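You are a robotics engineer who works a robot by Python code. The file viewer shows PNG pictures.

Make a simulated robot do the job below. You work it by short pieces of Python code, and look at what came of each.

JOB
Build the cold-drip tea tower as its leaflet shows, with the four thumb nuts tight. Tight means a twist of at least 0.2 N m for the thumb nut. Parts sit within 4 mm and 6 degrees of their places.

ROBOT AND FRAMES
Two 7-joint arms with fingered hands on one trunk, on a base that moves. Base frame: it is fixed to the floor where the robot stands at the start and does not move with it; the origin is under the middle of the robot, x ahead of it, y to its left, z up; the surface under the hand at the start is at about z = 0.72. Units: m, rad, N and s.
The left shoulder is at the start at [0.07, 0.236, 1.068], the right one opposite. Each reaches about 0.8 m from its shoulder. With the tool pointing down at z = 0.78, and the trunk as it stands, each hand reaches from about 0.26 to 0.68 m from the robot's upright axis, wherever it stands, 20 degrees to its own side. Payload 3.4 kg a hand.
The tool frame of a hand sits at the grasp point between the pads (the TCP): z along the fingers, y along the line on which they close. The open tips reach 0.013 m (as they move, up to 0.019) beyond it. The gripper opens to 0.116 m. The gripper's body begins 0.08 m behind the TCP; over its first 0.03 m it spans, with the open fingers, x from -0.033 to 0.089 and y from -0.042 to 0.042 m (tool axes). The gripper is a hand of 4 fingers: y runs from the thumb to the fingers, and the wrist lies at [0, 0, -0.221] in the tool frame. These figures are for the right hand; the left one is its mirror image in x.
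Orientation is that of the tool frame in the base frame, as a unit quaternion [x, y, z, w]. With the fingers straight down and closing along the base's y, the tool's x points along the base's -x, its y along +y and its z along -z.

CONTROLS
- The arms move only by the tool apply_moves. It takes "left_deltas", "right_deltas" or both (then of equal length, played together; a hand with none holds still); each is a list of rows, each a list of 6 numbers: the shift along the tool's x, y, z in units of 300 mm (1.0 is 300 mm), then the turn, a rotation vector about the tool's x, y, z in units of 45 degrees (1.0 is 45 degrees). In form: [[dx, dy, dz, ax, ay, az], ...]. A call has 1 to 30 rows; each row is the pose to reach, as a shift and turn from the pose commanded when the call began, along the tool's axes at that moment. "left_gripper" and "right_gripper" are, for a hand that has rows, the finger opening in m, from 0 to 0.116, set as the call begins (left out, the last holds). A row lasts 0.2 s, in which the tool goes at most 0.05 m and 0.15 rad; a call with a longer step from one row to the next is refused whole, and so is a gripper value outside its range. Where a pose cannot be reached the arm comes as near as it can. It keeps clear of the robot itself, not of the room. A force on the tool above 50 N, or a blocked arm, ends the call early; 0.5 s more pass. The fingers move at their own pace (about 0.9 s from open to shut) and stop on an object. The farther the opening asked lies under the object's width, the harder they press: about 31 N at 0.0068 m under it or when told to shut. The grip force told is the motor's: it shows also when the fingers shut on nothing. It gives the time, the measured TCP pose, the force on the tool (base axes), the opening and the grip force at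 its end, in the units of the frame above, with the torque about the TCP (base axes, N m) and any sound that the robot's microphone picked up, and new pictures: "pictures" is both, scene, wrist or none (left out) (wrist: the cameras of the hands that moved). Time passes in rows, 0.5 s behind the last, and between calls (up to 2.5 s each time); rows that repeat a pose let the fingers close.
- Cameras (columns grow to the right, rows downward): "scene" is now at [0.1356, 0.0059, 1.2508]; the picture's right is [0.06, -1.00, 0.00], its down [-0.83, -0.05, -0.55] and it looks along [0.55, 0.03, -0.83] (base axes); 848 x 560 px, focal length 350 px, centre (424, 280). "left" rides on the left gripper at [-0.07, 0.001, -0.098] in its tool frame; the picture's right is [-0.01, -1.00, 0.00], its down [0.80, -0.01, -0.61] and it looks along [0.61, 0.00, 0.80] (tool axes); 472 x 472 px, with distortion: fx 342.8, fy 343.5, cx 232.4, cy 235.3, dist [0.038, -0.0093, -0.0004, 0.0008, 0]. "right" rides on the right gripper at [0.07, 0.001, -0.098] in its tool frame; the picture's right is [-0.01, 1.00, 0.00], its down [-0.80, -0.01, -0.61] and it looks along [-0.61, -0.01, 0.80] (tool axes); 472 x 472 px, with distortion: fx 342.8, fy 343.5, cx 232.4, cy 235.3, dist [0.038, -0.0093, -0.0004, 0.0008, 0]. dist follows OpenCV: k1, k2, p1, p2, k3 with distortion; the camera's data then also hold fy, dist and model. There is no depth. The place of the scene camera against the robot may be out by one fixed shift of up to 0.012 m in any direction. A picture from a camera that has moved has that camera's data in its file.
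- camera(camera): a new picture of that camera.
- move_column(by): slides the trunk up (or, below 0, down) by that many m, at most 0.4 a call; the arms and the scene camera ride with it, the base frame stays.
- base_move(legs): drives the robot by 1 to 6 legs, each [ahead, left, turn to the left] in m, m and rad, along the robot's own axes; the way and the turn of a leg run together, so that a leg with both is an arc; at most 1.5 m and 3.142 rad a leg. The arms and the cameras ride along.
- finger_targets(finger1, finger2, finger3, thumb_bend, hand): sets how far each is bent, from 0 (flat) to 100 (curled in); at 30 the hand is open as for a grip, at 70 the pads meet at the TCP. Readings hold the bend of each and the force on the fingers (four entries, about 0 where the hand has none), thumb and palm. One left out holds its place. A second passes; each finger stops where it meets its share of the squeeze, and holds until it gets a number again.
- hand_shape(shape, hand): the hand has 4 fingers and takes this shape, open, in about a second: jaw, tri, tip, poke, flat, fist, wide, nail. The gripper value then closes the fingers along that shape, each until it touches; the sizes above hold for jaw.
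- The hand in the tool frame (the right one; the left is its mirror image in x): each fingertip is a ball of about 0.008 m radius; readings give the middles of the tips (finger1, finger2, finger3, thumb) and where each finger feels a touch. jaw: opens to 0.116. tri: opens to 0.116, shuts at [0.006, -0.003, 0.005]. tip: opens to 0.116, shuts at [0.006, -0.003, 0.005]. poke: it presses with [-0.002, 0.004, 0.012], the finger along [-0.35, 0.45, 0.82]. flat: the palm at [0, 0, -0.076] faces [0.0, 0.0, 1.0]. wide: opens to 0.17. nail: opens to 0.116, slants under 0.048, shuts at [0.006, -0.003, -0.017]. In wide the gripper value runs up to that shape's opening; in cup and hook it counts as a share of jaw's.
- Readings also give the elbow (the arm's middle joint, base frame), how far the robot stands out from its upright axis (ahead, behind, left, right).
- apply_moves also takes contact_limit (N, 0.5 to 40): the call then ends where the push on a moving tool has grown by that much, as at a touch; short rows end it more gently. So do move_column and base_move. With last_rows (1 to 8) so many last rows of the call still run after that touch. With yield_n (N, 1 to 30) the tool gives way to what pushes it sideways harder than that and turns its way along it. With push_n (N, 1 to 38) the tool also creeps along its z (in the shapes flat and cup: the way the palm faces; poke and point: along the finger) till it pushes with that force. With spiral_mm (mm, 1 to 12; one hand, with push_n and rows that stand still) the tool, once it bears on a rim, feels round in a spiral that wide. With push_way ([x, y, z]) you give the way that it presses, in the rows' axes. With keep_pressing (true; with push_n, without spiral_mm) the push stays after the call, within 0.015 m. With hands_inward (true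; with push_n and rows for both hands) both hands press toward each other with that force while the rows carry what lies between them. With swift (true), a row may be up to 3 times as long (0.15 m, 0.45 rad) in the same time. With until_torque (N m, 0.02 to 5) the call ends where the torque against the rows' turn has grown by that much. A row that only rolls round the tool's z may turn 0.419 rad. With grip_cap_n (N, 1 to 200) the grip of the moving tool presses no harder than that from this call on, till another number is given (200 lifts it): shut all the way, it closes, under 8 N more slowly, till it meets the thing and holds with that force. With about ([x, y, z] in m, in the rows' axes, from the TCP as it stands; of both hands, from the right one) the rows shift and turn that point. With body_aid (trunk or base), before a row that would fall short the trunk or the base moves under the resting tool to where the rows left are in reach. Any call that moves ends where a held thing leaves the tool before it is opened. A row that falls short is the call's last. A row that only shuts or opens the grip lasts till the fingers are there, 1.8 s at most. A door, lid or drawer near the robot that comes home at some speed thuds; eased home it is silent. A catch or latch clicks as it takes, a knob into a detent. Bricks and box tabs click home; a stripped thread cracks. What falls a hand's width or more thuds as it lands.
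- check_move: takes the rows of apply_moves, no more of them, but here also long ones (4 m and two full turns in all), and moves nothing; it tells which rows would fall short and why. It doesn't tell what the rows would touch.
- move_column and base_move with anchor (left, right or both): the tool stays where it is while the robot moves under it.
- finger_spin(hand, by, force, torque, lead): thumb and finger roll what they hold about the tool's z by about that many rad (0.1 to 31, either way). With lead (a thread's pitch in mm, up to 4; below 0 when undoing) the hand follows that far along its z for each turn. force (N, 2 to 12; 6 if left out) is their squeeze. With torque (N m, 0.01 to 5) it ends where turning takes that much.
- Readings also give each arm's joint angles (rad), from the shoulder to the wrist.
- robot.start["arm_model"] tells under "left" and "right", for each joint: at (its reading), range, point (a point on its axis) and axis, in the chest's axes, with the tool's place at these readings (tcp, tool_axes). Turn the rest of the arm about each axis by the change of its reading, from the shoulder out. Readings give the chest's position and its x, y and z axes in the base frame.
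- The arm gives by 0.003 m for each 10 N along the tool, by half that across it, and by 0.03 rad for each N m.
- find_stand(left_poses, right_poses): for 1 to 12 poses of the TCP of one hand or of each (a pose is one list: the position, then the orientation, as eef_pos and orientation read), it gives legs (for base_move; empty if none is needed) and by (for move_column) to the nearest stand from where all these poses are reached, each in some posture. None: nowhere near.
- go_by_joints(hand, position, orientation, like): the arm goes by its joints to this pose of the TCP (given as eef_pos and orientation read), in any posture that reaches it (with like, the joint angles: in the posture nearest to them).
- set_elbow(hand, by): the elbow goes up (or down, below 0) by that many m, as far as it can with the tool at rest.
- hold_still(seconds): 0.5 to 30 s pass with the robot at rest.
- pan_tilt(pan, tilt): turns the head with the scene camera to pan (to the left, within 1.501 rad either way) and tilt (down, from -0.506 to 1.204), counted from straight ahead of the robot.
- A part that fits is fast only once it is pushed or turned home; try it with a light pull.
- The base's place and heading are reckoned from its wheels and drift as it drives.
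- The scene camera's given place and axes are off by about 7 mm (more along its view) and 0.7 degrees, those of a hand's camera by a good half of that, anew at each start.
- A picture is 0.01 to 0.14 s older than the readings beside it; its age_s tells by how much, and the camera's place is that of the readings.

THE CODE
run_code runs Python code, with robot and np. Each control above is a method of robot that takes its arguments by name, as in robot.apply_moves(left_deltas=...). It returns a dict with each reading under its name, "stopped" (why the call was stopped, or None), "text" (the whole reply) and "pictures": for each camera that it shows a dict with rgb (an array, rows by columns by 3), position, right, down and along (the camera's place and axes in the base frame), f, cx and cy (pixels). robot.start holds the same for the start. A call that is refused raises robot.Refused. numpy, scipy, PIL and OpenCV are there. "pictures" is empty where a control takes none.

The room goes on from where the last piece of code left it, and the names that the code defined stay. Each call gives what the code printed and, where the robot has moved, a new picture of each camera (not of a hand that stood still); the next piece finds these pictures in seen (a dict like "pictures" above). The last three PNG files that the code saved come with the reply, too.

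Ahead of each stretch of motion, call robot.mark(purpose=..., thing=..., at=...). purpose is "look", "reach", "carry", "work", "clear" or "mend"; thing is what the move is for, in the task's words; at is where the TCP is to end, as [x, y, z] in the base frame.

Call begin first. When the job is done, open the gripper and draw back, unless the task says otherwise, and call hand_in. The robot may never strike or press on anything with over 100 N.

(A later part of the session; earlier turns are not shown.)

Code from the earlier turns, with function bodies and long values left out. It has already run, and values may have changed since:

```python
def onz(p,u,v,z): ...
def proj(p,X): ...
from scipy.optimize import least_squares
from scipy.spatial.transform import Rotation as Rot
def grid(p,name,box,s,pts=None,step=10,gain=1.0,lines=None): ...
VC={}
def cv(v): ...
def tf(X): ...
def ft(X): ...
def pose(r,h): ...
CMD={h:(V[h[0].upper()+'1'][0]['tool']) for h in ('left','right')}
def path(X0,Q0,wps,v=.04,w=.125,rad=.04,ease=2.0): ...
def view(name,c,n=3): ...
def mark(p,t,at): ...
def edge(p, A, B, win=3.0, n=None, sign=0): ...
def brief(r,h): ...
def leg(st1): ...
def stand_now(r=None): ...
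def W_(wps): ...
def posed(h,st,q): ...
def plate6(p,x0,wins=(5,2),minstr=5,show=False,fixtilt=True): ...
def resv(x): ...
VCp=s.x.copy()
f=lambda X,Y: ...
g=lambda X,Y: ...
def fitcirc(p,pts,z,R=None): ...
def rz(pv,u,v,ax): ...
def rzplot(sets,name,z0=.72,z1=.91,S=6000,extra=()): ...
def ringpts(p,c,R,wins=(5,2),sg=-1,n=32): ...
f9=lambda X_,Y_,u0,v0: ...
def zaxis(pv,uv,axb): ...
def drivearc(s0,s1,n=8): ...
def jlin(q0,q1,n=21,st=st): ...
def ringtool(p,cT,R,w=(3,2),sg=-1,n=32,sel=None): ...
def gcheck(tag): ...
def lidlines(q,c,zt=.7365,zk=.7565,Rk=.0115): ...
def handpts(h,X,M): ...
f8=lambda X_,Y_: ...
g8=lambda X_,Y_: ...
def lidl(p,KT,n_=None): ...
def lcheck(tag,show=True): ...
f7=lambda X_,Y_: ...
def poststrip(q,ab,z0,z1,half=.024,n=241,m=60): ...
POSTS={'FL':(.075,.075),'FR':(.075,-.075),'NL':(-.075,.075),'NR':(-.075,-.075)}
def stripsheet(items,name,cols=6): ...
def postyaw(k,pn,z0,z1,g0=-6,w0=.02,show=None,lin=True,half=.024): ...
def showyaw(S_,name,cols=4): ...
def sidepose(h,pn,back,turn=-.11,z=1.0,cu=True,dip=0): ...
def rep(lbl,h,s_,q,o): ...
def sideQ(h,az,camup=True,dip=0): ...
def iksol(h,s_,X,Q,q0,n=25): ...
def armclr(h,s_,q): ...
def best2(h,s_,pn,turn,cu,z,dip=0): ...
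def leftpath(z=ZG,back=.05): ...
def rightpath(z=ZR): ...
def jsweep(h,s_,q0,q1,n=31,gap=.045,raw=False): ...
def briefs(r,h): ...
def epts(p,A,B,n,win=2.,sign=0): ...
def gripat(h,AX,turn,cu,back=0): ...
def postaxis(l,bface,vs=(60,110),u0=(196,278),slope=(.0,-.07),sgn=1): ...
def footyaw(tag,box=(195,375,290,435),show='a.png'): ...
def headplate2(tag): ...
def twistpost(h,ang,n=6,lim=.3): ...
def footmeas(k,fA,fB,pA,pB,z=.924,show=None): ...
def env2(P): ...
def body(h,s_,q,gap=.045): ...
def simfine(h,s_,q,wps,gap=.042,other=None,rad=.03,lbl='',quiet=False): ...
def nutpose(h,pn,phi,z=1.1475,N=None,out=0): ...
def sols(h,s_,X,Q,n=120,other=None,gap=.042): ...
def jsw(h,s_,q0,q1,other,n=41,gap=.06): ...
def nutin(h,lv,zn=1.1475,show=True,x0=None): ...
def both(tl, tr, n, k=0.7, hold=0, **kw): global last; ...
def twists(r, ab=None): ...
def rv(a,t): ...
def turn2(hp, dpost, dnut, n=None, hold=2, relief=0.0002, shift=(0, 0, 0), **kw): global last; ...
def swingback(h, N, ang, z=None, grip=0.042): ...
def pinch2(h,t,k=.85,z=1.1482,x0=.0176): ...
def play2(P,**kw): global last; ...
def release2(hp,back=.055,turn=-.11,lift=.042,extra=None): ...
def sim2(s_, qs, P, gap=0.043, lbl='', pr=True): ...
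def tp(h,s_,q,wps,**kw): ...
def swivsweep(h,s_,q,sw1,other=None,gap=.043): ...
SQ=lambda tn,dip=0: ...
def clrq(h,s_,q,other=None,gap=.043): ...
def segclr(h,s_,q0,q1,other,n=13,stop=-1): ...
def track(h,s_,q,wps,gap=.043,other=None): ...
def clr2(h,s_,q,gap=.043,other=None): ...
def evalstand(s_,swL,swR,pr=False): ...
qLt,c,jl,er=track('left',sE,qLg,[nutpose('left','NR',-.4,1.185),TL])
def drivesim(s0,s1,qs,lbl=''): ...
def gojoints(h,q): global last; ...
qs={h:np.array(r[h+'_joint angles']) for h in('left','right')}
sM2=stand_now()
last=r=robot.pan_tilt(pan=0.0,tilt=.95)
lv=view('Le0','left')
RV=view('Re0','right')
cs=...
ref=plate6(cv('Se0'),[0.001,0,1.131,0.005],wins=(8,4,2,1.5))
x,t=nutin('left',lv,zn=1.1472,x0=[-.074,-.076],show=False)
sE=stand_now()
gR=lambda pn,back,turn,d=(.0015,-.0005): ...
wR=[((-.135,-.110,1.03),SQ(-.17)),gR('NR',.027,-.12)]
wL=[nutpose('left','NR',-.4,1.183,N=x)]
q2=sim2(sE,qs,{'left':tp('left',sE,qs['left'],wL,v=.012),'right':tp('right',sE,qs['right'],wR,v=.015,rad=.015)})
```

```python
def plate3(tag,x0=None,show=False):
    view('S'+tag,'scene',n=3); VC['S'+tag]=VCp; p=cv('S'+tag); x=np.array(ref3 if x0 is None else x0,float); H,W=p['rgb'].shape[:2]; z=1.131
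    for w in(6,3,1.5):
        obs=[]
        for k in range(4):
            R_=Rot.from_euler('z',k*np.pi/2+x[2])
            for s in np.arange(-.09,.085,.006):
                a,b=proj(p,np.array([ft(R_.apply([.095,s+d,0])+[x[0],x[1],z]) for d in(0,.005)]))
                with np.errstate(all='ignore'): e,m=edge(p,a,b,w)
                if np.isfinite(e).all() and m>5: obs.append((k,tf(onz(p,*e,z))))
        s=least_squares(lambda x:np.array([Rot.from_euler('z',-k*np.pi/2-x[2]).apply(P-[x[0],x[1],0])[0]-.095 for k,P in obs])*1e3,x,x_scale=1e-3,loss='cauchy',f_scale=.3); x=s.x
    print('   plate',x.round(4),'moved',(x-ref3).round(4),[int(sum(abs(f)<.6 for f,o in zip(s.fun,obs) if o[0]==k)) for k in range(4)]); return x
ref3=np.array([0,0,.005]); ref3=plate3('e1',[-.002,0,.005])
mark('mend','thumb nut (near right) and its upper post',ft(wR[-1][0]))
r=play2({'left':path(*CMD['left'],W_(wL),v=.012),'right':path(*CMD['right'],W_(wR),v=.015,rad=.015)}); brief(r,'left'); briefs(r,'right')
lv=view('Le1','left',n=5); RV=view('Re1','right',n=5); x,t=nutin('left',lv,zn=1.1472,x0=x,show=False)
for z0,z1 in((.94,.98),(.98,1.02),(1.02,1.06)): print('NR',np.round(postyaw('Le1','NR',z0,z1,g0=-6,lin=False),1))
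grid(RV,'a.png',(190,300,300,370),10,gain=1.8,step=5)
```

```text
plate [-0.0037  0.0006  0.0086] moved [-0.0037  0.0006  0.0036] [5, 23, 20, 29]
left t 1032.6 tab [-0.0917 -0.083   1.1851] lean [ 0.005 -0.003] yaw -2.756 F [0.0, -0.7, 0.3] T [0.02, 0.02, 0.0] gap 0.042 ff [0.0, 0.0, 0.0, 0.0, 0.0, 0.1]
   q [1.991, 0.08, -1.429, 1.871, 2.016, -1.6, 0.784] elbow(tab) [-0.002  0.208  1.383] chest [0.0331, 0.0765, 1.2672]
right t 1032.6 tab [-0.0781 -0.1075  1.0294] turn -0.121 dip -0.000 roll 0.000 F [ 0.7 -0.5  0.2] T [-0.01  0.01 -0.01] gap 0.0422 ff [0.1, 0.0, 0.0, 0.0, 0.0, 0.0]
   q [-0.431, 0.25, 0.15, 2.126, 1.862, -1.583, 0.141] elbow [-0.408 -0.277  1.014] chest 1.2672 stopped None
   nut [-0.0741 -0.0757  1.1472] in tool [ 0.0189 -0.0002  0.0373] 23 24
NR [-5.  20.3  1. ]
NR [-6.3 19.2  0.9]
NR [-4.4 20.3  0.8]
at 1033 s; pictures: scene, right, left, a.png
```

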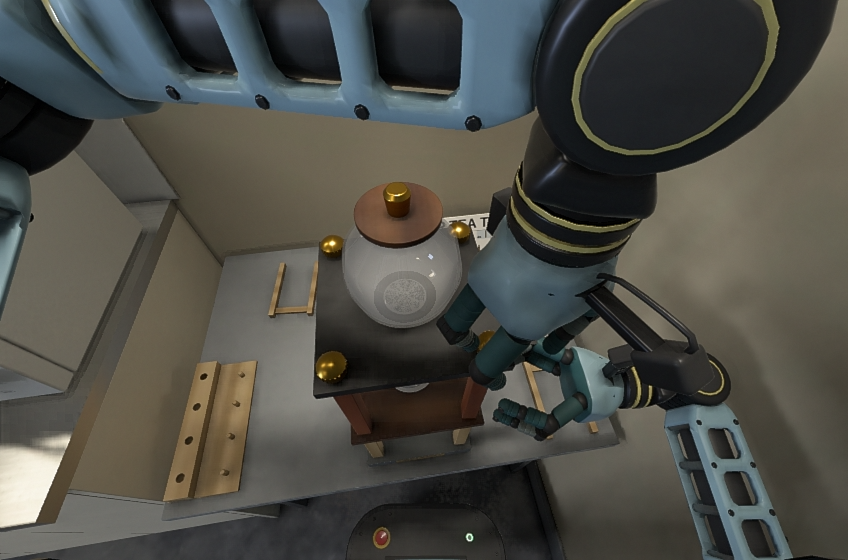

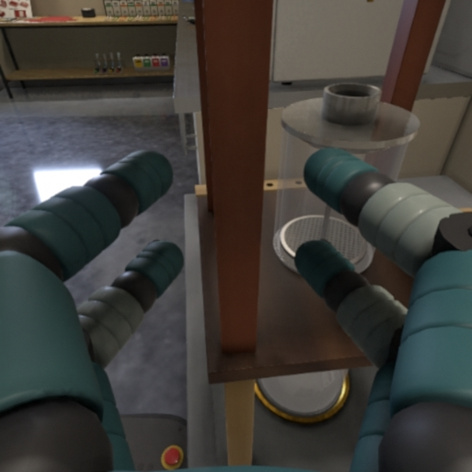

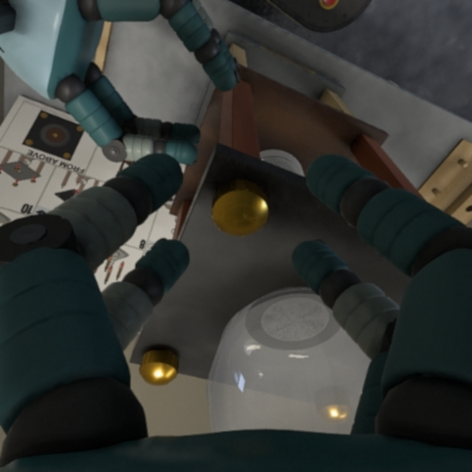

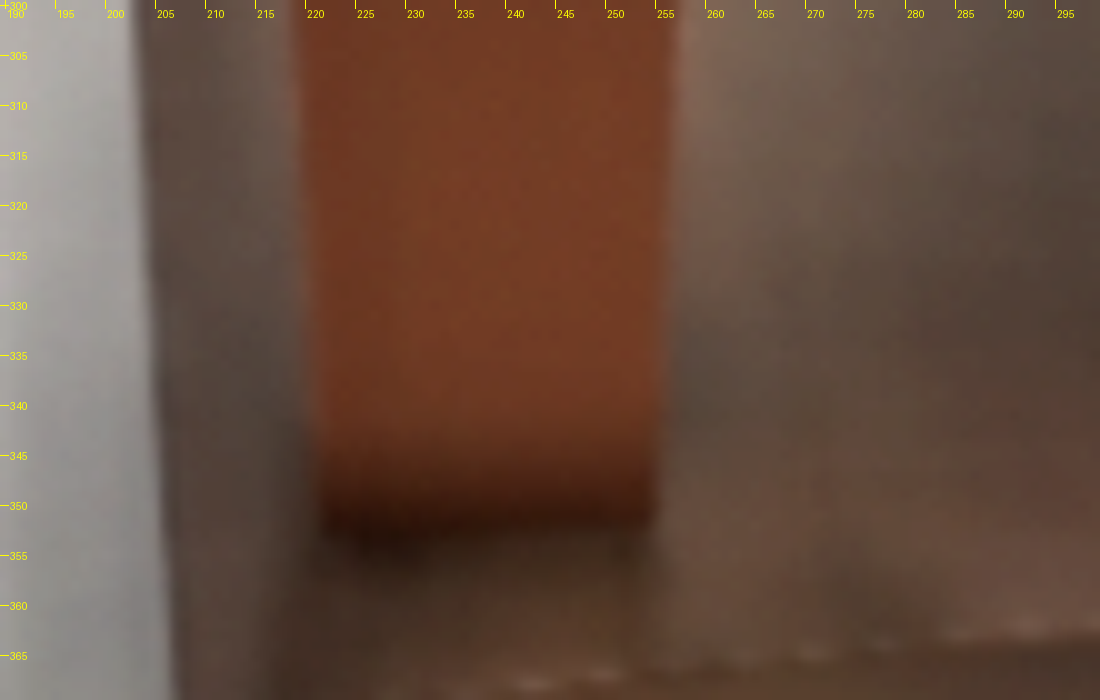

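```python
X,Q=RV['tool']; f_=onz(RV,238,352.7,.924); tf_=Q.inv().apply(f_-X); print('foot face',tf(f_),'tool',tf_.round(4))
postaxis(RV,tf(f_)[1],vs=(250,310),u0=(207,275),slope=(.04,-.057))
postaxis(RV,tf(f_)[1],vs=(60,120),u0=(205,273),slope=(.045,-.05))
grid(RV,'a.png',(170,20,300,220),5,gain=2.2,step=10)
```

```text
foot face [-0.0752 -0.0856  0.924 ] tool [-0.1055  0.0001  0.0219]
250 [216.5 250. ] [259.7 250. ] [-0.0752 -0.0856  1.0014] tool [-0.0281 -0.      0.0218] w 0.0192
310 [219.4 310. ] [256.9 310. ] [-0.0751 -0.0856  0.9612] tool [-0.0683  0.0001  0.0219] w 0.0193
60 [198.4  60. ] [269.6  60. ] [-0.0765 -0.0856  1.0776] tool [ 0.0481 -0.0015  0.0215] w 0.0218
120 [201.6 120. ] [266.5 120. ] [-0.0766 -0.0856  1.0593] tool [ 0.0298 -0.0015  0.0216] w 0.0221
at 1033 s; pictures: a.png
```

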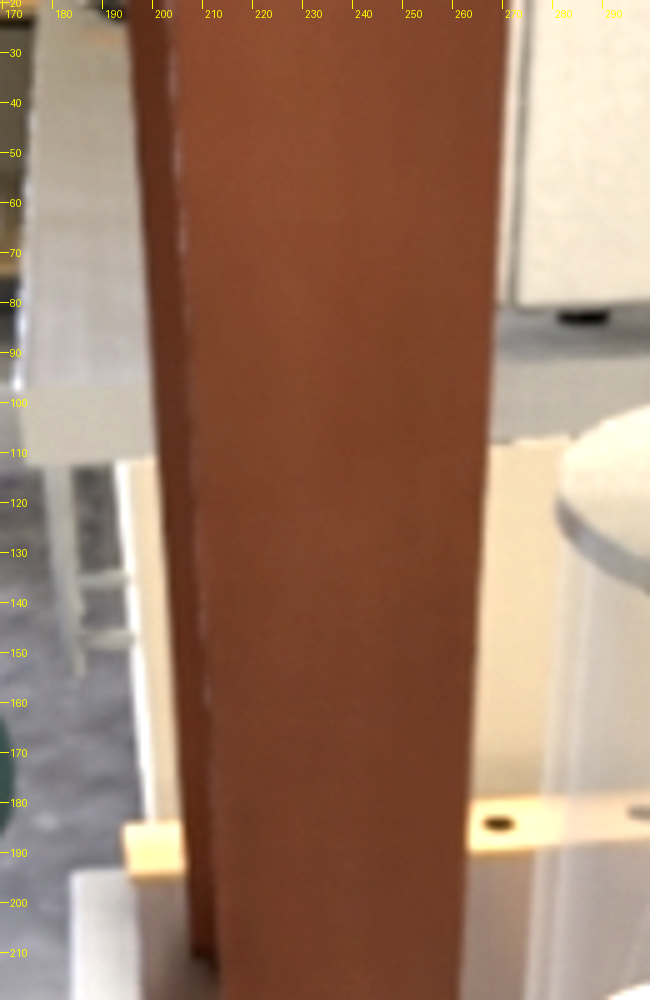

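```python
X,Q=CMD['right']; tr=(X+Q.apply([0,0,.0273]),Q)
X,Q=CMD['left']; Xm,Qm=pose(last,'left'); d=Qm.apply([t[0]-.0174,t[1]-.0002,0]); d[2]=1.1488-Xm[2]; tl=(X+d,Q)
mark('mend','thumb nut (near right) and its upper post',tl[0])
r=both(tl,tr,6); brief(r,'left'); briefs(r,'right')
lv=view('Le2','left'); x,t=nutin('left',lv,zn=1.1472,x0=x); RV=view('Re2','right'); postaxis(RV,-.0856,vs=(300,350),u0=(200,283),slope=(.05,-.075))
print('foot',RV['tool'][1].inv().apply(ft([-.0752,-.0856,.924])-RV['tool'][0]).round(4))
```

```text
left t 1034.4 tab [-0.0922 -0.0825  1.1465] lean [ 0.002 -0.001] yaw -2.756 F [0.0, 0.0, -0.8] T [0.02, -0.02, 0.01] gap 0.042 ff [0.0, 0.0, 0.0, 0.0, 0.0, 0.1]
   q [1.946, 0.082, -1.506, 1.922, 1.95, -1.529, 0.801] elbow(tab) [0.005 0.207 1.369] chest [0.0317, 0.0766, 1.2674]
right t 1034.4 tab [-0.0748 -0.0814  1.0302] turn -0.123 dip 0.000 roll -0.002 F [-0.2 -0.7 -0.2] T [ 0.05 -0.01  0.01] gap 0.0422 ff [0.0, 0.0, 0.1, 0.0, 0.0, 0.0]
   q [-0.429, 0.222, 0.077, 2.149, 1.798, -1.532, 0.152] elbow [-0.406 -0.268  1.013] chest 1.2674 stopped None
   nut [-0.0751 -0.0756  1.1472] in tool [ 0.0175  0.0003 -0.0005] 21 24
300 [213.2 300. ] [263.3 300. ] [-0.0762 -0.0856  0.9994] tool [-0.0307 -0.0003 -0.0052] w 0.0193
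350 [216.6 350. ] [259.8 350. ] [-0.0762 -0.0856  0.967 ] tool [-0.0631 -0.0002 -0.0052] w 0.0191
foot [-0.1061  0.0008 -0.005 ]
at 1034 s; pictures: scene, right, left, q.png, a.png
```

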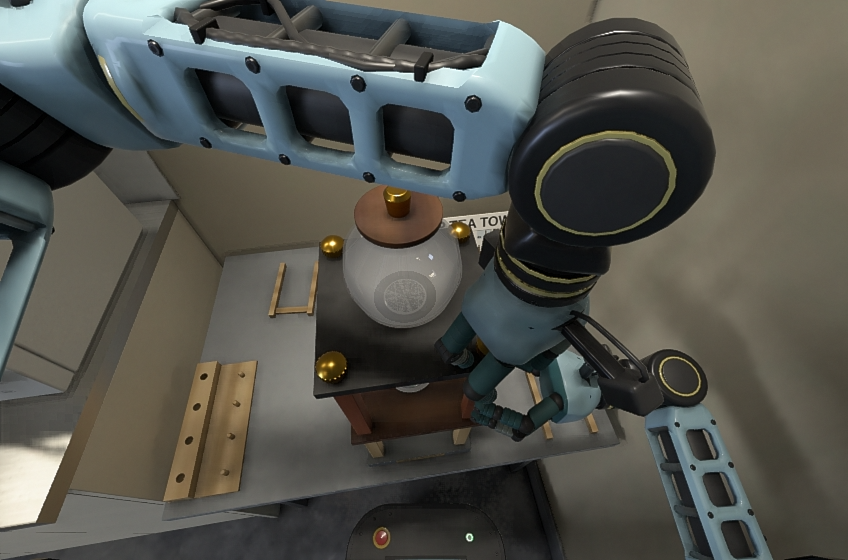

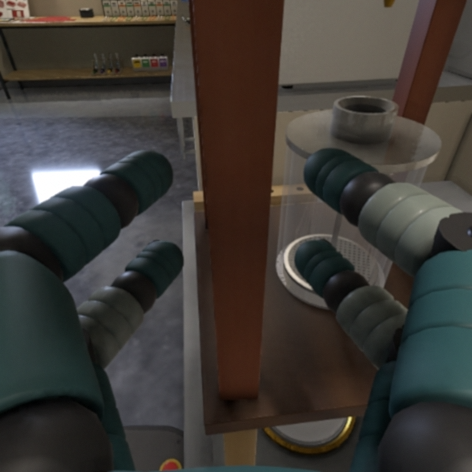

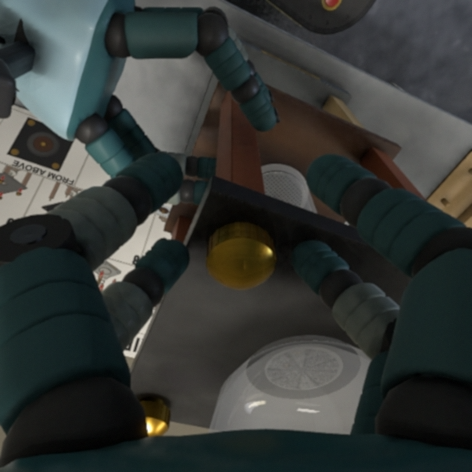

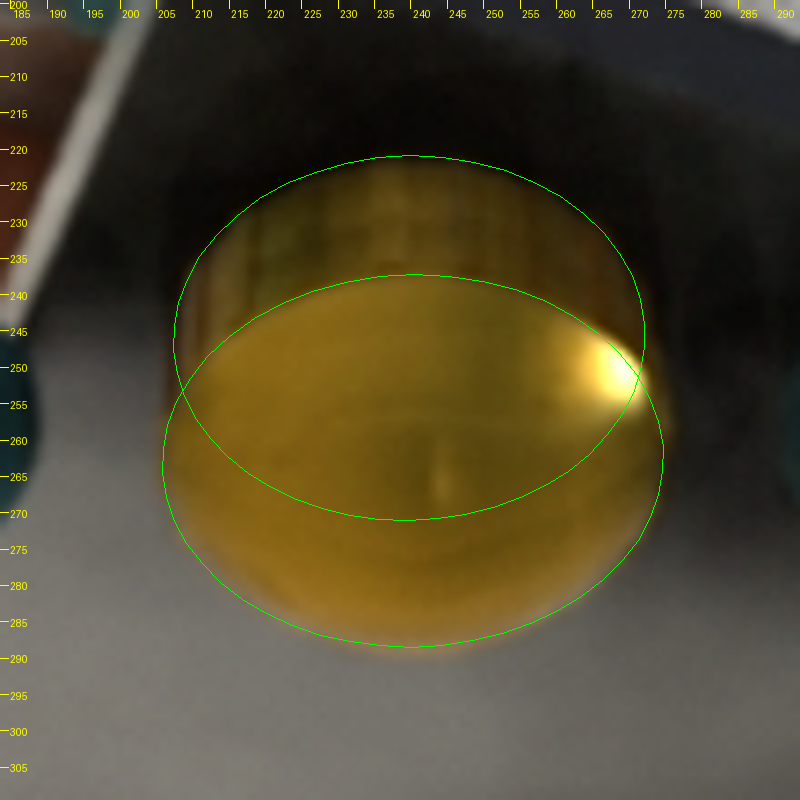

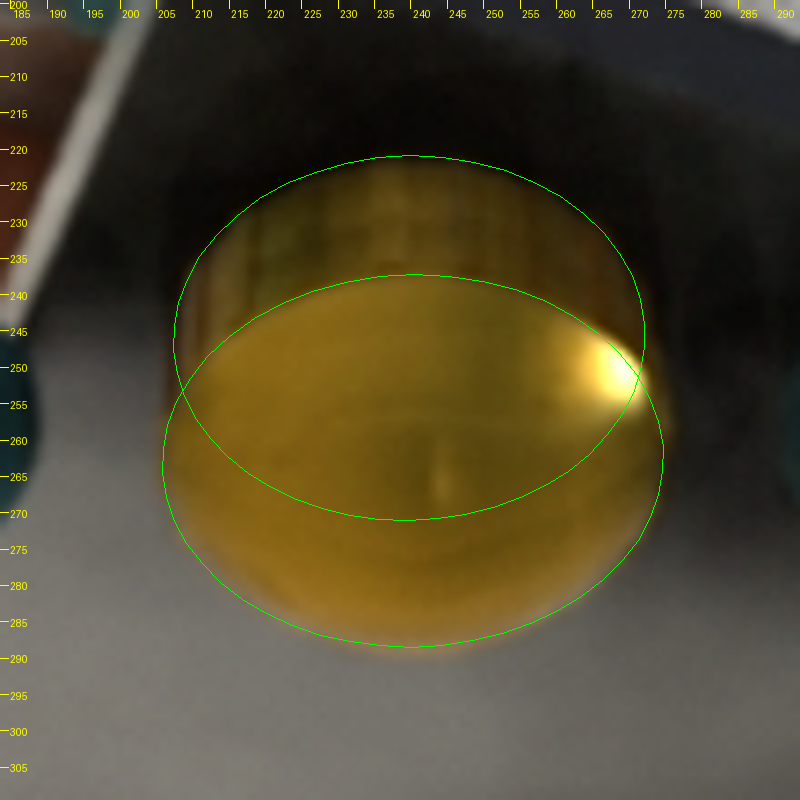

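```python
X,Q=CMD['right']; pr=[(X+Q.apply([0,-.0002,0]),Q)]*9
X,Q=CMD['left']; pl=[(X+Q.apply([0,.0001,-.0004]),Q)]*9
r=play2({'left':pl,'right':pr},left_gripper=0.0,right_gripper=0.0,grip_cap_n=200); twists(r)
x,t=nutin('left',view('Nr','left'),1.1472,False,x0=x)
assert abs(t[0]-.0178)<.002 and np.linalg.norm(r['right_wrist_force'])<4 and np.linalg.norm(r['left_wrist_force'])<4
mark('mend','thumb nut (near right), slackened and retightened',CMD['left'][0])
turn2('right',.04,.6,n=15); x,t=nutin('left',view('Nr','left'),1.1472,False,x0=x); plate3('e2');
```

```text
left nut angle -2.754 twist 0.038 F [-0.1  0.1 -1.2] at [-0.074  -0.0758  1.1435] gap 0.0068 ff [0.1, 27.4, 27.3, 0.1, 0.1]
   right post angle -0.124 twist -0.042 F [-0.3  0.9  0.1] at [-0.0742 -0.0769  1.0297] gap 0.017 ff [28.3, 27.9, 27.3, 0.0, 29.1]
   | left_touch: [-, [0.0176, 0.0127, 0.0042], [0.0189, -0.0124, 0.0038], -]
   | right_touch: [[0.0184, 0.0098, 0.0038], [-0.0186, 0.0093, 0.0043], [-0.0184, -0.0107, 0.0043], [0.0196, -0.0098, 0.0034]]
   nut [-0.0746 -0.0763  1.1472] in tool [0.0179 0.0002 0.0004] 17 24
   left nut angle -2.160 twist -0.138 F [-0.3  0.3 -1.4] at [-0.0732 -0.0751  1.1413] gap 0.0067 ff [0.0, 27.5, 27.9, 0.1, 0.0]
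   right post angle -0.091 twist -0.128 F [ 0.4 -0.6  3.4] at [-0.0747 -0.0763  1.0302] gap 0.017 ff [28.6, 30.4, 29.0, 0.0, 29.6]
   | left_touch: [-, [0.0188, 0.0128, 0.0041], [0.019, -0.0128, 0.0036], -]
   | right_touch: [[0.0191, 0.0099, 0.0042], [-0.019, 0.0099, 0.0046], [-0.019, -0.0098, 0.0041], [0.0176, -0.0096, 0.0039]]
   nut [-0.074  -0.078   1.1472] in tool [ 0.0166  0.0005 -0.0014] 16 23
   plate [-0.0038  0.0004  0.0169] moved [-0.0001 -0.0002  0.0083] [8, 24, 22, 10]
at 1050 s; pictures: scene, right, left
```

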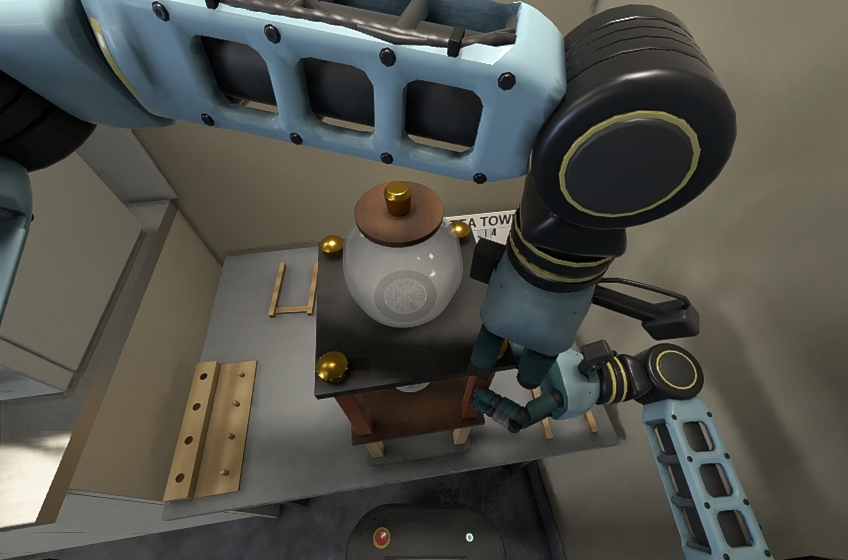

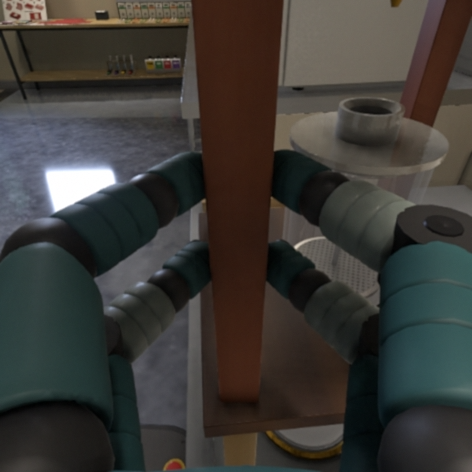

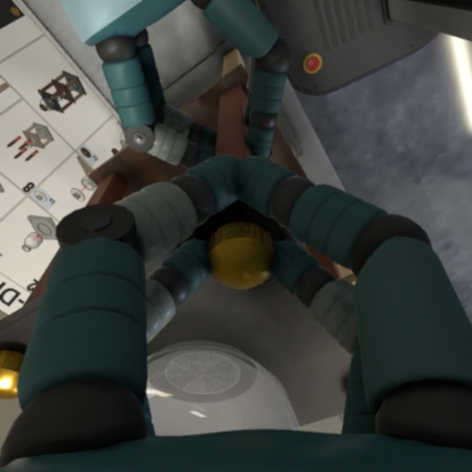

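```python
o=turn2('right',.015,.38,n=10,shift=(0,0,-.001)); x,t=nutin('left',view('Nr','left'),1.1472,False,x0=x)
if abs(o['left'])<.09 and abs(t[0]-.0175)<.002:
    turn2('right',.12,.08,n=6); x,t=nutin('left',view('Nr','left'),1.1472,False,x0=x)
plate3('e3'); RV=view('Re3','right',n=5); grid(RV,'a.png',(190,370,300,440),10,gain=2.2,step=5)
```

```text
left nut angle -1.781 twist -0.059 F [-0.5 -0.1 -5.5] at [-0.073  -0.0761  1.1439] gap 0.0067 ff [0.1, 27.3, 28.0, 0.1, 0.0]
   right post angle -0.075 twist -0.119 F [0.4 0.1 3.8] at [-0.0742 -0.0764  1.0302] gap 0.017 ff [29.2, 29.9, 30.8, 0.1, 28.0]
   | left_touch: [-, [0.0188, 0.0135, 0.004], [0.0186, -0.013, 0.0037], -]
   | right_touch: [[0.0188, 0.0097, 0.0044], [-0.0193, 0.0103, 0.0044], [-0.0188, -0.0101, 0.004], [0.019, -0.0097, 0.0036]]
   nut [-0.0739 -0.0765  1.1472] in tool [ 0.0176 -0.      0.0006] 15 23
   left nut angle -1.696 twist 0.007 F [-4.  -0.9 -2.2] at [-0.073  -0.0751  1.1422] gap 0.0067 ff [0.0, 26.9, 30.6, 0.0, 0.0]
   right post angle 0.044 twist -0.245 F [3.8 0.6 3.4] at [-0.0731 -0.076   1.0298] gap 0.017 ff [30.6, 30.9, 30.6, 0.0, 27.1]
   | left_touch: [-, [0.0193, 0.0129, 0.003], [0.0197, -0.0133, 0.0044], -]
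   | right_touch: [[0.0195, 0.0102, 0.0042], [-0.019, 0.0106, 0.0044], [-0.019, -0.0107, 0.0037], [0.0178, -0.0103, 0.005]]
   nut [-0.0734 -0.0775  1.1472] in tool [ 0.017  -0.0008 -0.0004] 14 23
   plate [-0.0036  0.0006  0.0156] moved [0.0001 0.     0.0071] [6, 24, 24, 6]
at 1066 s; pictures: scene, right, left, a.png
```

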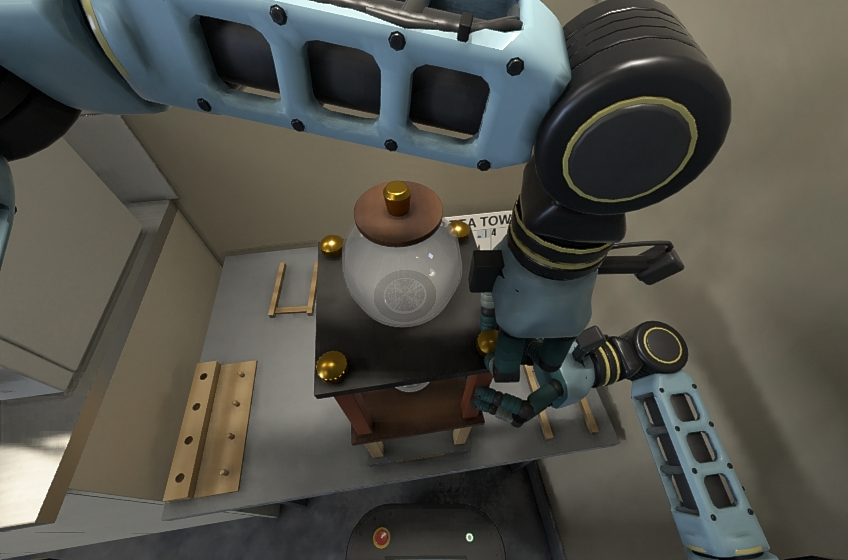

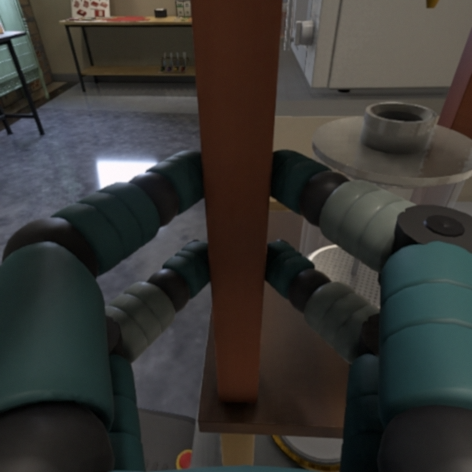

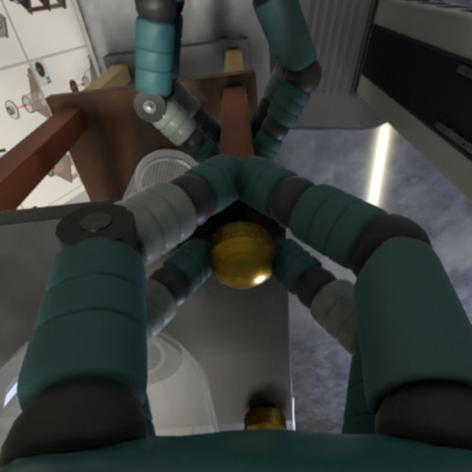

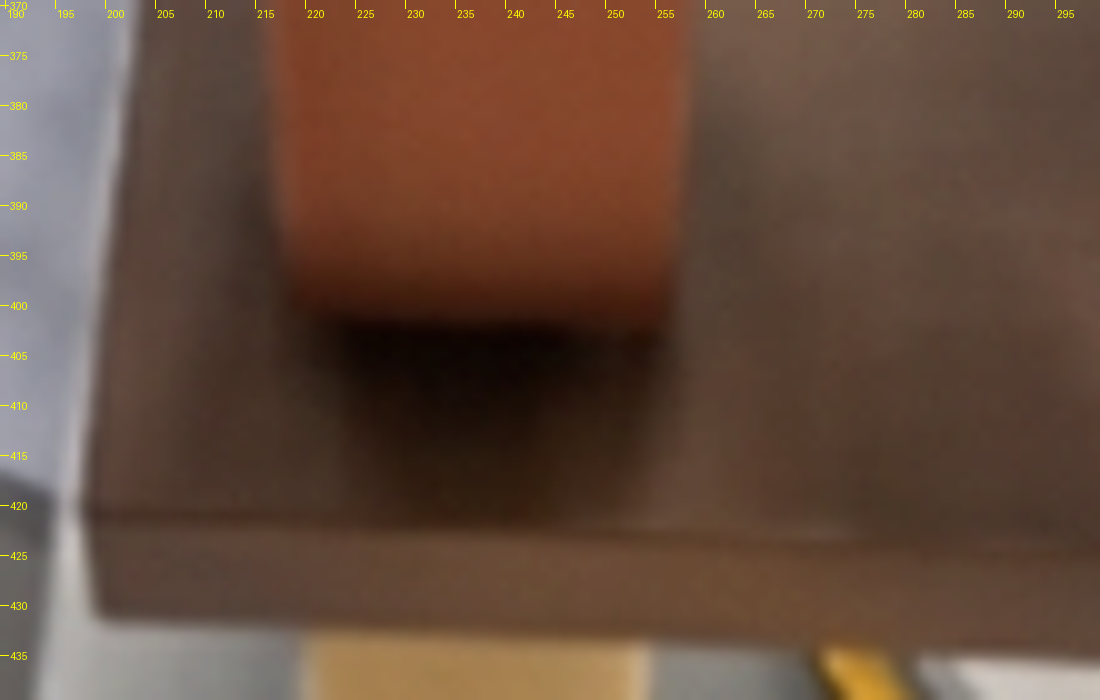

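```python
o=turn2('right',-.04,-.6,n=15); x,t=nutin('left',view('Nr','left'),1.1472,False,x0=x); plate3('e4');
```

```text
left nut angle -2.291 twist 0.173 F [ 2.2 -1.  -2.3] at [-0.0741 -0.0744  1.1419] gap 0.0067 ff [0.0, 30.7, 28.2, 0.0, 0.0]
   right post angle 0.013 twist -0.033 F [-3.3  1.2 -0.1] at [-0.0744 -0.0759  1.0311] gap 0.0161 ff [28.5, 28.9, 31.6, 0.1, 29.2]
   | left_touch: [-, [0.0176, 0.0124, 0.0042], [0.0184, -0.0126, 0.0039], -]
   | right_touch: [[0.0191, 0.0101, 0.0038], [-0.019, 0.0094, 0.0041], [-0.0191, -0.0097, 0.0039], [0.018, -0.0101, 0.0041]]
   nut [-0.0747 -0.0763  1.1472] in tool [ 0.0167  0.0004 -0.0009] 18 24
   plate [-0.0035  0.0008  0.0032] moved [ 0.0002  0.0001 -0.0053] [4, 22, 24, 7]
at 1075 s; pictures: scene, right, left
```

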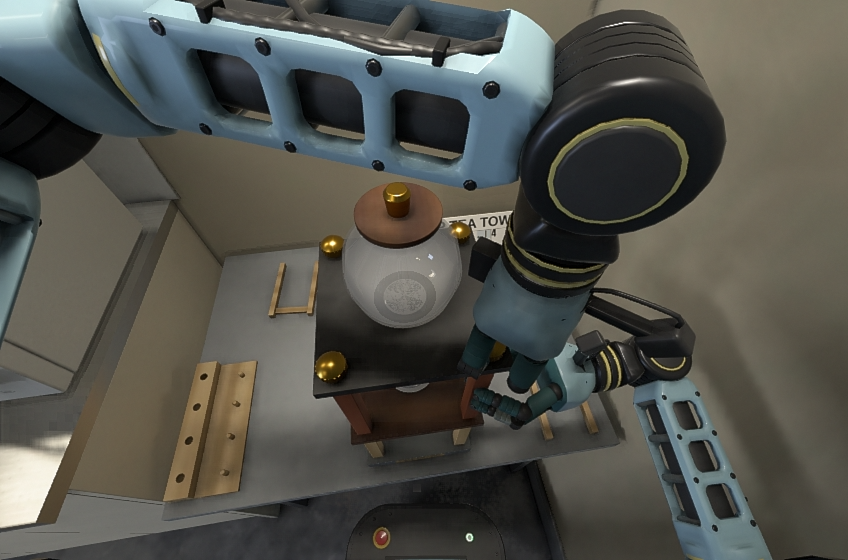

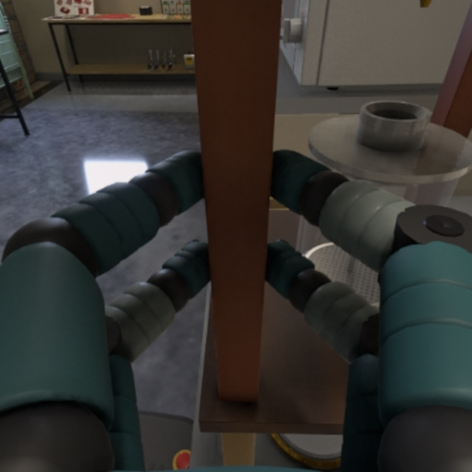

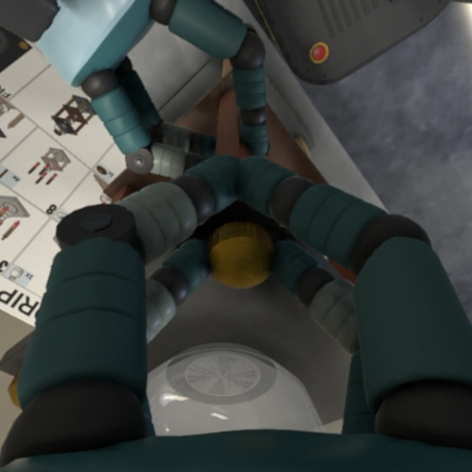

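```python
o=turn2('right',0,-.5,n=16,until_torque=.14); x,t=nutin('left',view('Nr','left'),1.1472,False,x0=x); print(last['left_ft_torque']); plate3('e5');
```

```text
left nut angle -2.662 twist 0.233 F [1.3 1.1 0.2] at [-0.0731 -0.0754  1.1425] gap 0.0067 ff [0.0, 29.8, 30.0, 0.0, 0.1]
   right post angle 0.014 twist -0.048 F [-2.  -0.5  0.8] at [-0.0747 -0.0761  1.0309] gap 0.016 ff [29.0, 29.7, 31.3, 0.0, 29.1]
   stopped: stopped in row 14 (left hand): the torque grew by the amount asked; the commanded pose is now the measured one
   | left_touch: [-, [0.0176, 0.0131, 0.0038], [0.0195, -0.0118, 0.0036], -]
   | right_touch: [[0.0191, 0.0101, 0.0034], [-0.0187, 0.0097, 0.0035], [-0.0193, -0.0103, 0.0035], [0.0181, -0.0103, 0.004]]
   | stopped in row 14 (left hand): the torque grew by the amount asked; the commanded pose is now the measured one
   nut [-0.0747 -0.0766  1.1472] in tool [ 0.0171  0.0004 -0.001 ] 12 22
[-0.01, -0.01, 0.24]
   plate [-0.0035  0.0002  0.0012] moved [ 0.0002 -0.0004 -0.0074] [4, 23, 23, 7]
at 1086 s; pictures: scene, right, left
```

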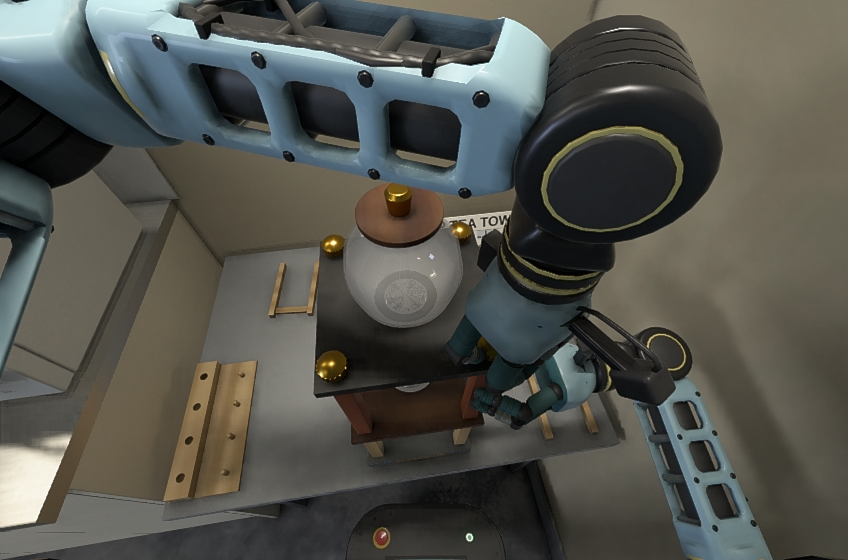

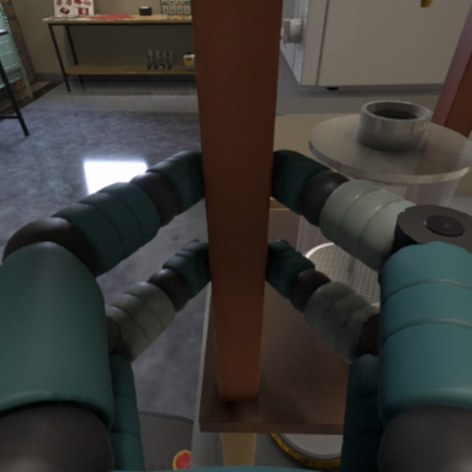

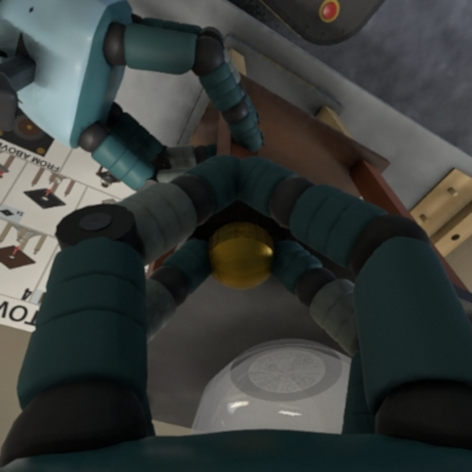

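```python
o=turn2('right',0,-.18,n=7); x,t=nutin('left',view('Nr','left'),1.1472,False,x0=x); print(last['left_ft_torque']); plate3('e6');
```

```text
left nut angle -2.846 twist 0.029 F [ 6.   1.3 -1.9] at [-0.0723 -0.0752  1.1431] gap 0.0063 ff [0.0, 27.9, 26.2, 0.1, 0.0]
   right post angle 0.010 twist -0.050 F [-5.  -1.3  2. ] at [-0.0746 -0.0745  1.0301] gap 0.0165 ff [28.6, 29.9, 32.3, 0.0, 31.0]
   | left_touch: [-, [0.0178, 0.0137, 0.0041], [0.0172, -0.0128, 0.0044], -]
   | right_touch: [[0.0187, 0.0103, 0.0037], [-0.0189, 0.0101, 0.0043], [-0.0192, -0.0096, 0.004], [0.018, -0.0102, 0.0037]]
   nut [-0.0753 -0.0765  1.1472] in tool [ 0.0153  0.0006 -0.0002] 16 23
[-0.04, -0.01, 0.02]
   plate [-0.0041  0.0001  0.0005] moved [-0.0004 -0.0006 -0.0081] [4, 23, 22, 7]
at 1093 s; pictures: scene, right, left
```

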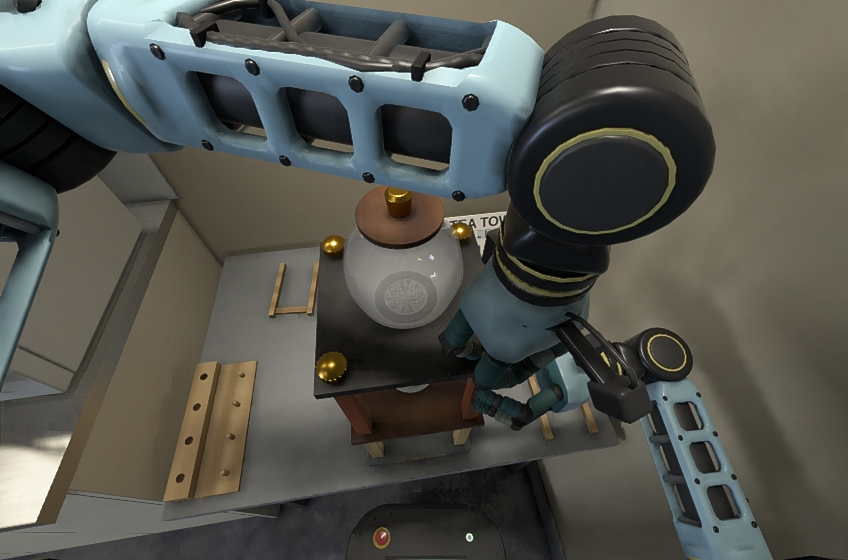

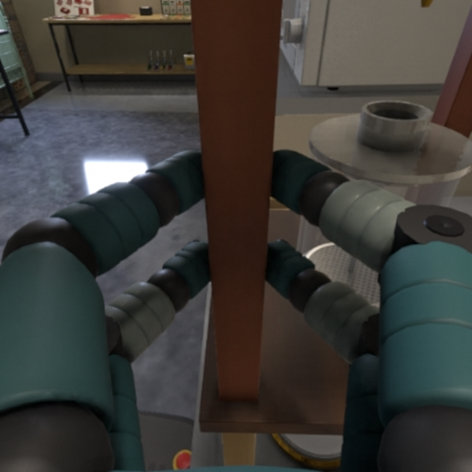

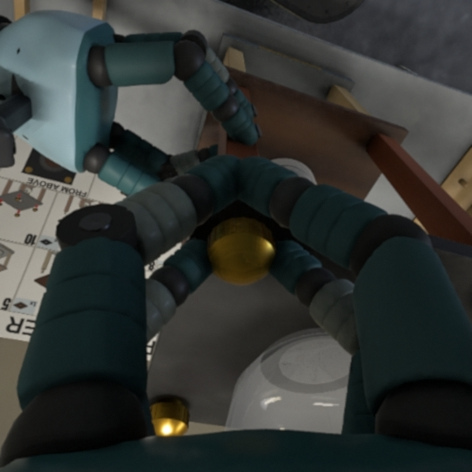

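```python
print(last['text']); print([k for k in last if 'sound' in k.lower()])
lv=cv('Nr'); grid(lv,'a.png',(170,190,310,310),7,gain=2,step=10)
```

```text
clock: 1089.7
left_eef_pos: [0.2719, -0.0651, 1.1471]
left_orientation: [0.997, 0.075, 0.0, -0.001]
left_wrist_force: [6.1, 0.1, -1.6]
left_mean force: [6.14, 0.43, -1.86]
left_ft_torque: [-0.04, -0.01, 0.02]
left_finger_gap: 0.0063
left_grip_force: 30.7
left_shape: jaw
left_bend: [71.0, 64.0, 64.0, 73.0]
left_finger forces: [0.0, 27.9, 26.2, 0.1, 0.0, 0.0]
left_fingertips: [[-0.0188, 0.0059, 0.0031], [0.0189, 0.018, 0.0039], [0.0183, -0.0169, 0.0036], [-0.0193, -0.0026, 0.0032]]
left_touch: [-, [0.0178, 0.0137, 0.0041], [0.0172, -0.0128, 0.0044], -]
left_joint angles: [1.929, 0.084, -1.491, 1.923, 1.941, -1.55, 0.716]
left_elbow: [0.4083, 0.2065, 1.3659]
right_eef_pos: [0.2876, -0.0652, 1.0301]
right_orientation: [0.534, 0.465, 0.531, -0.465]
right_wrist_force: [-4.3, -0.8, 1.1]
right_mean force: [-5.17, -0.52, 2.01]
right_ft_torque: [0.06, -0.02, -0.03]
right_finger_gap: 0.0165
right_grip_force: 31.4
right_shape: jaw
right_bend: [66.0, 66.0, 66.0, 65.0]
right_finger forces: [28.6, 29.9, 32.3, 0.0, 31.0, 0.1]
right_fingertips: [[0.0187, 0.0138, 0.0037], [-0.0193, 0.0135, 0.0039], [-0.019, -0.0143, 0.0042], [0.0179, -0.0156, 0.0042]]
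right_touch: [[0.0187, 0.0103, 0.0037], [-0.0189, 0.0101, 0.0043], [-0.0192, -0.0096, 0.004], [0.018, -0.0102, 0.0037]]
right_joint angles: [-0.314, 0.255, 0.03, 2.065, 1.833, -1.628, 0.171]
right_elbow: [-0.0396, -0.2204, 1.0055]
left joints allow a turn about the tool's z of: [3.665, -2.793]
trunk travel left (down, up): [-0.774, 0.166]
robot x, y, heading: [0.0288, 0.0789, -0.286]
stands out: [0.398, 0.263, 0.297, 0.363]
chest position: [0.0322, 0.077, 1.2666]
chest axes: [[0.9592, -0.2827, -0.0021], [0.2827, 0.9592, 0.0006], [0.0019, -0.0011, 1.0]]
head pan, tilt: [0.0, 0.948]
[]
at 1093 s; pictures: a.png
```

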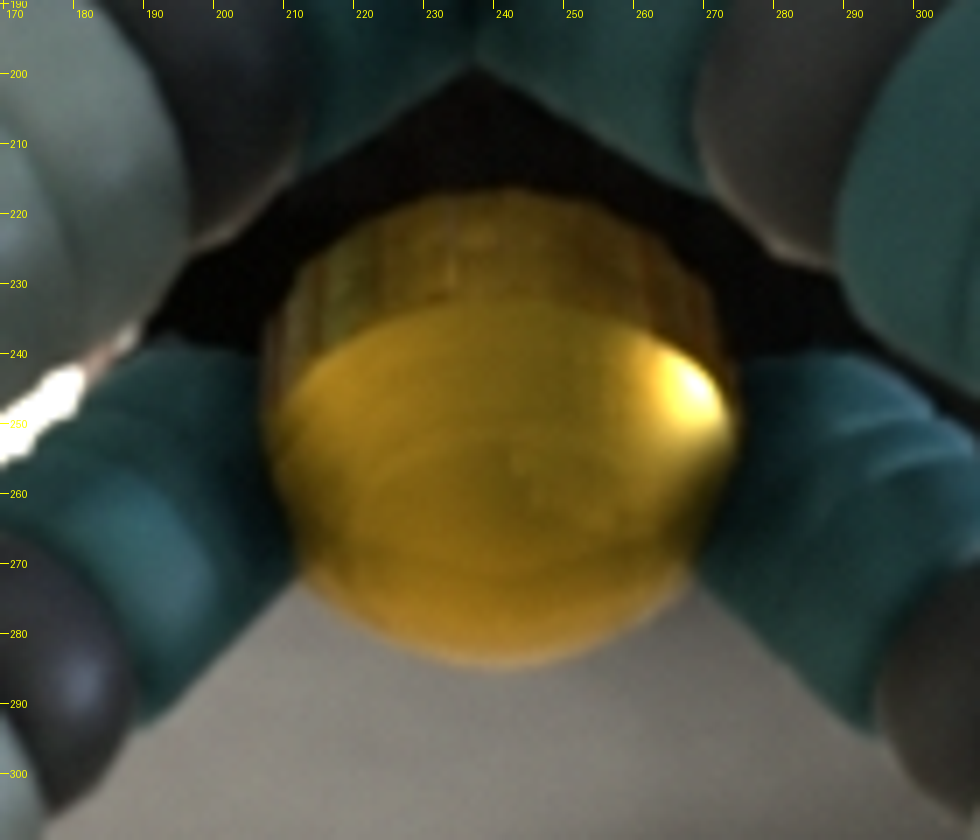

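```python
r=swingback('left',[-.0744,-.0762],.4,1.1476); twists(r)
x,t=nutin('left',view('Nr','left'),1.1472,False,x0=x)
assert abs(t[0]-.0176)<.004 and abs(t[1])<.004
x,t=pinch2('left',t,z=1.1474,x0=.018)
```

```text
left nut angle -2.445 twist -0.015 F [-0.5  0.6 -1. ] at [-0.0745 -0.0767  1.1437] gap 0.0417 ff [0.0, 0.1, 0.0, 0.0, 0.1]
   right post angle 0.010 twist -0.042 F [-0.6  0.6  1.2] at [-0.0741 -0.0746  1.0301] gap 0.0165 ff [29.9, 30.7, 31.7, 0.1, 29.8]
   | right_touch: [[0.018, 0.0092, 0.0048], [-0.0196, 0.0096, 0.0041], [-0.0189, -0.0101, 0.0036], [0.0179, -0.0094, 0.0048]]
   nut [-0.0744 -0.0765  1.1472] in tool [ 0.019  -0.0002  0.0004] 20 24
   left nut angle -2.451 twist -0.114 F [ 0.4 -0.1 -1.5] at [-0.074  -0.0756  1.1419] gap 0.0046 ff [0.0, 27.3, 27.1, 0.0, 0.0]
   right post angle 0.009 twist -0.033 F [-0.6  0.   1.6] at [-0.073  -0.0753  1.0308] gap 0.0165 ff [30.1, 31.1, 31.6, 0.0, 29.8]
   | left_touch: [-, [0.0196, 0.014, 0.0045], [0.0179, -0.0127, 0.0036], -]
   | right_touch: [[0.0191, 0.0093, 0.0034], [-0.0188, 0.0106, 0.0033], [-0.019, -0.0104, 0.0041], [0.0183, -0.0105, 0.0038]]
   nut [-0.0749 -0.0764  1.1472] in tool [ 0.0179 -0.0003 -0.0008] 19 24
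at 1103 s; pictures: scene, right, left
```

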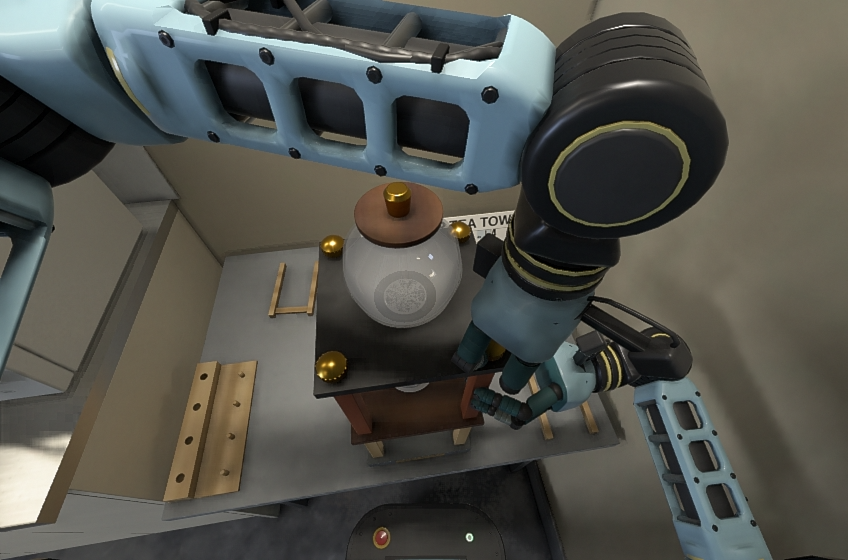

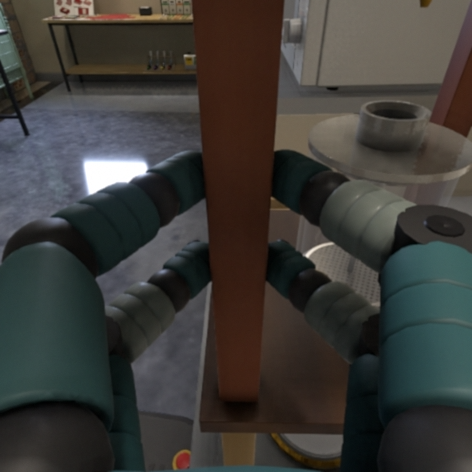

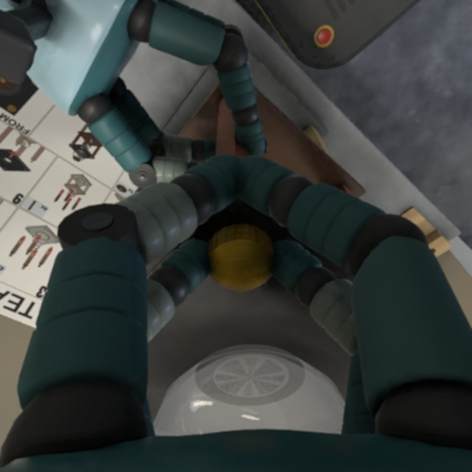

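```python
o=turn2('right',0,-.24,n=9); x,t=nutin('left',view('Nr','left'),1.1472,False,x0=x); print(last['left_ft_torque'])
```

```text
left nut angle -2.681 twist 0.277 F [ 0.  -0.4 -2.2] at [-0.0736 -0.0752  1.143 ] gap 0.0048 ff [0.0, 27.7, 27.3, 0.0, 0.0]
   right post angle 0.010 twist -0.075 F [-1.2  0.9  2.2] at [-0.0731 -0.0751  1.0308] gap 0.0164 ff [28.9, 30.5, 31.8, 0.1, 29.0]
   | left_touch: [-, [0.0184, 0.0136, 0.003], [0.0187, -0.0127, 0.0039], -]
   | right_touch: [[0.0186, 0.0101, 0.004], [-0.0194, 0.0102, 0.0045], [-0.0189, -0.0099, 0.0047], [0.0177, -0.0103, 0.0043]]
   nut [-0.0749 -0.0758  1.1472] in tool [ 0.0179 -0.0002 -0.0004] 14 22
[0.01, 0.04, 0.27]
at 1105 s; pictures: scene, left
```

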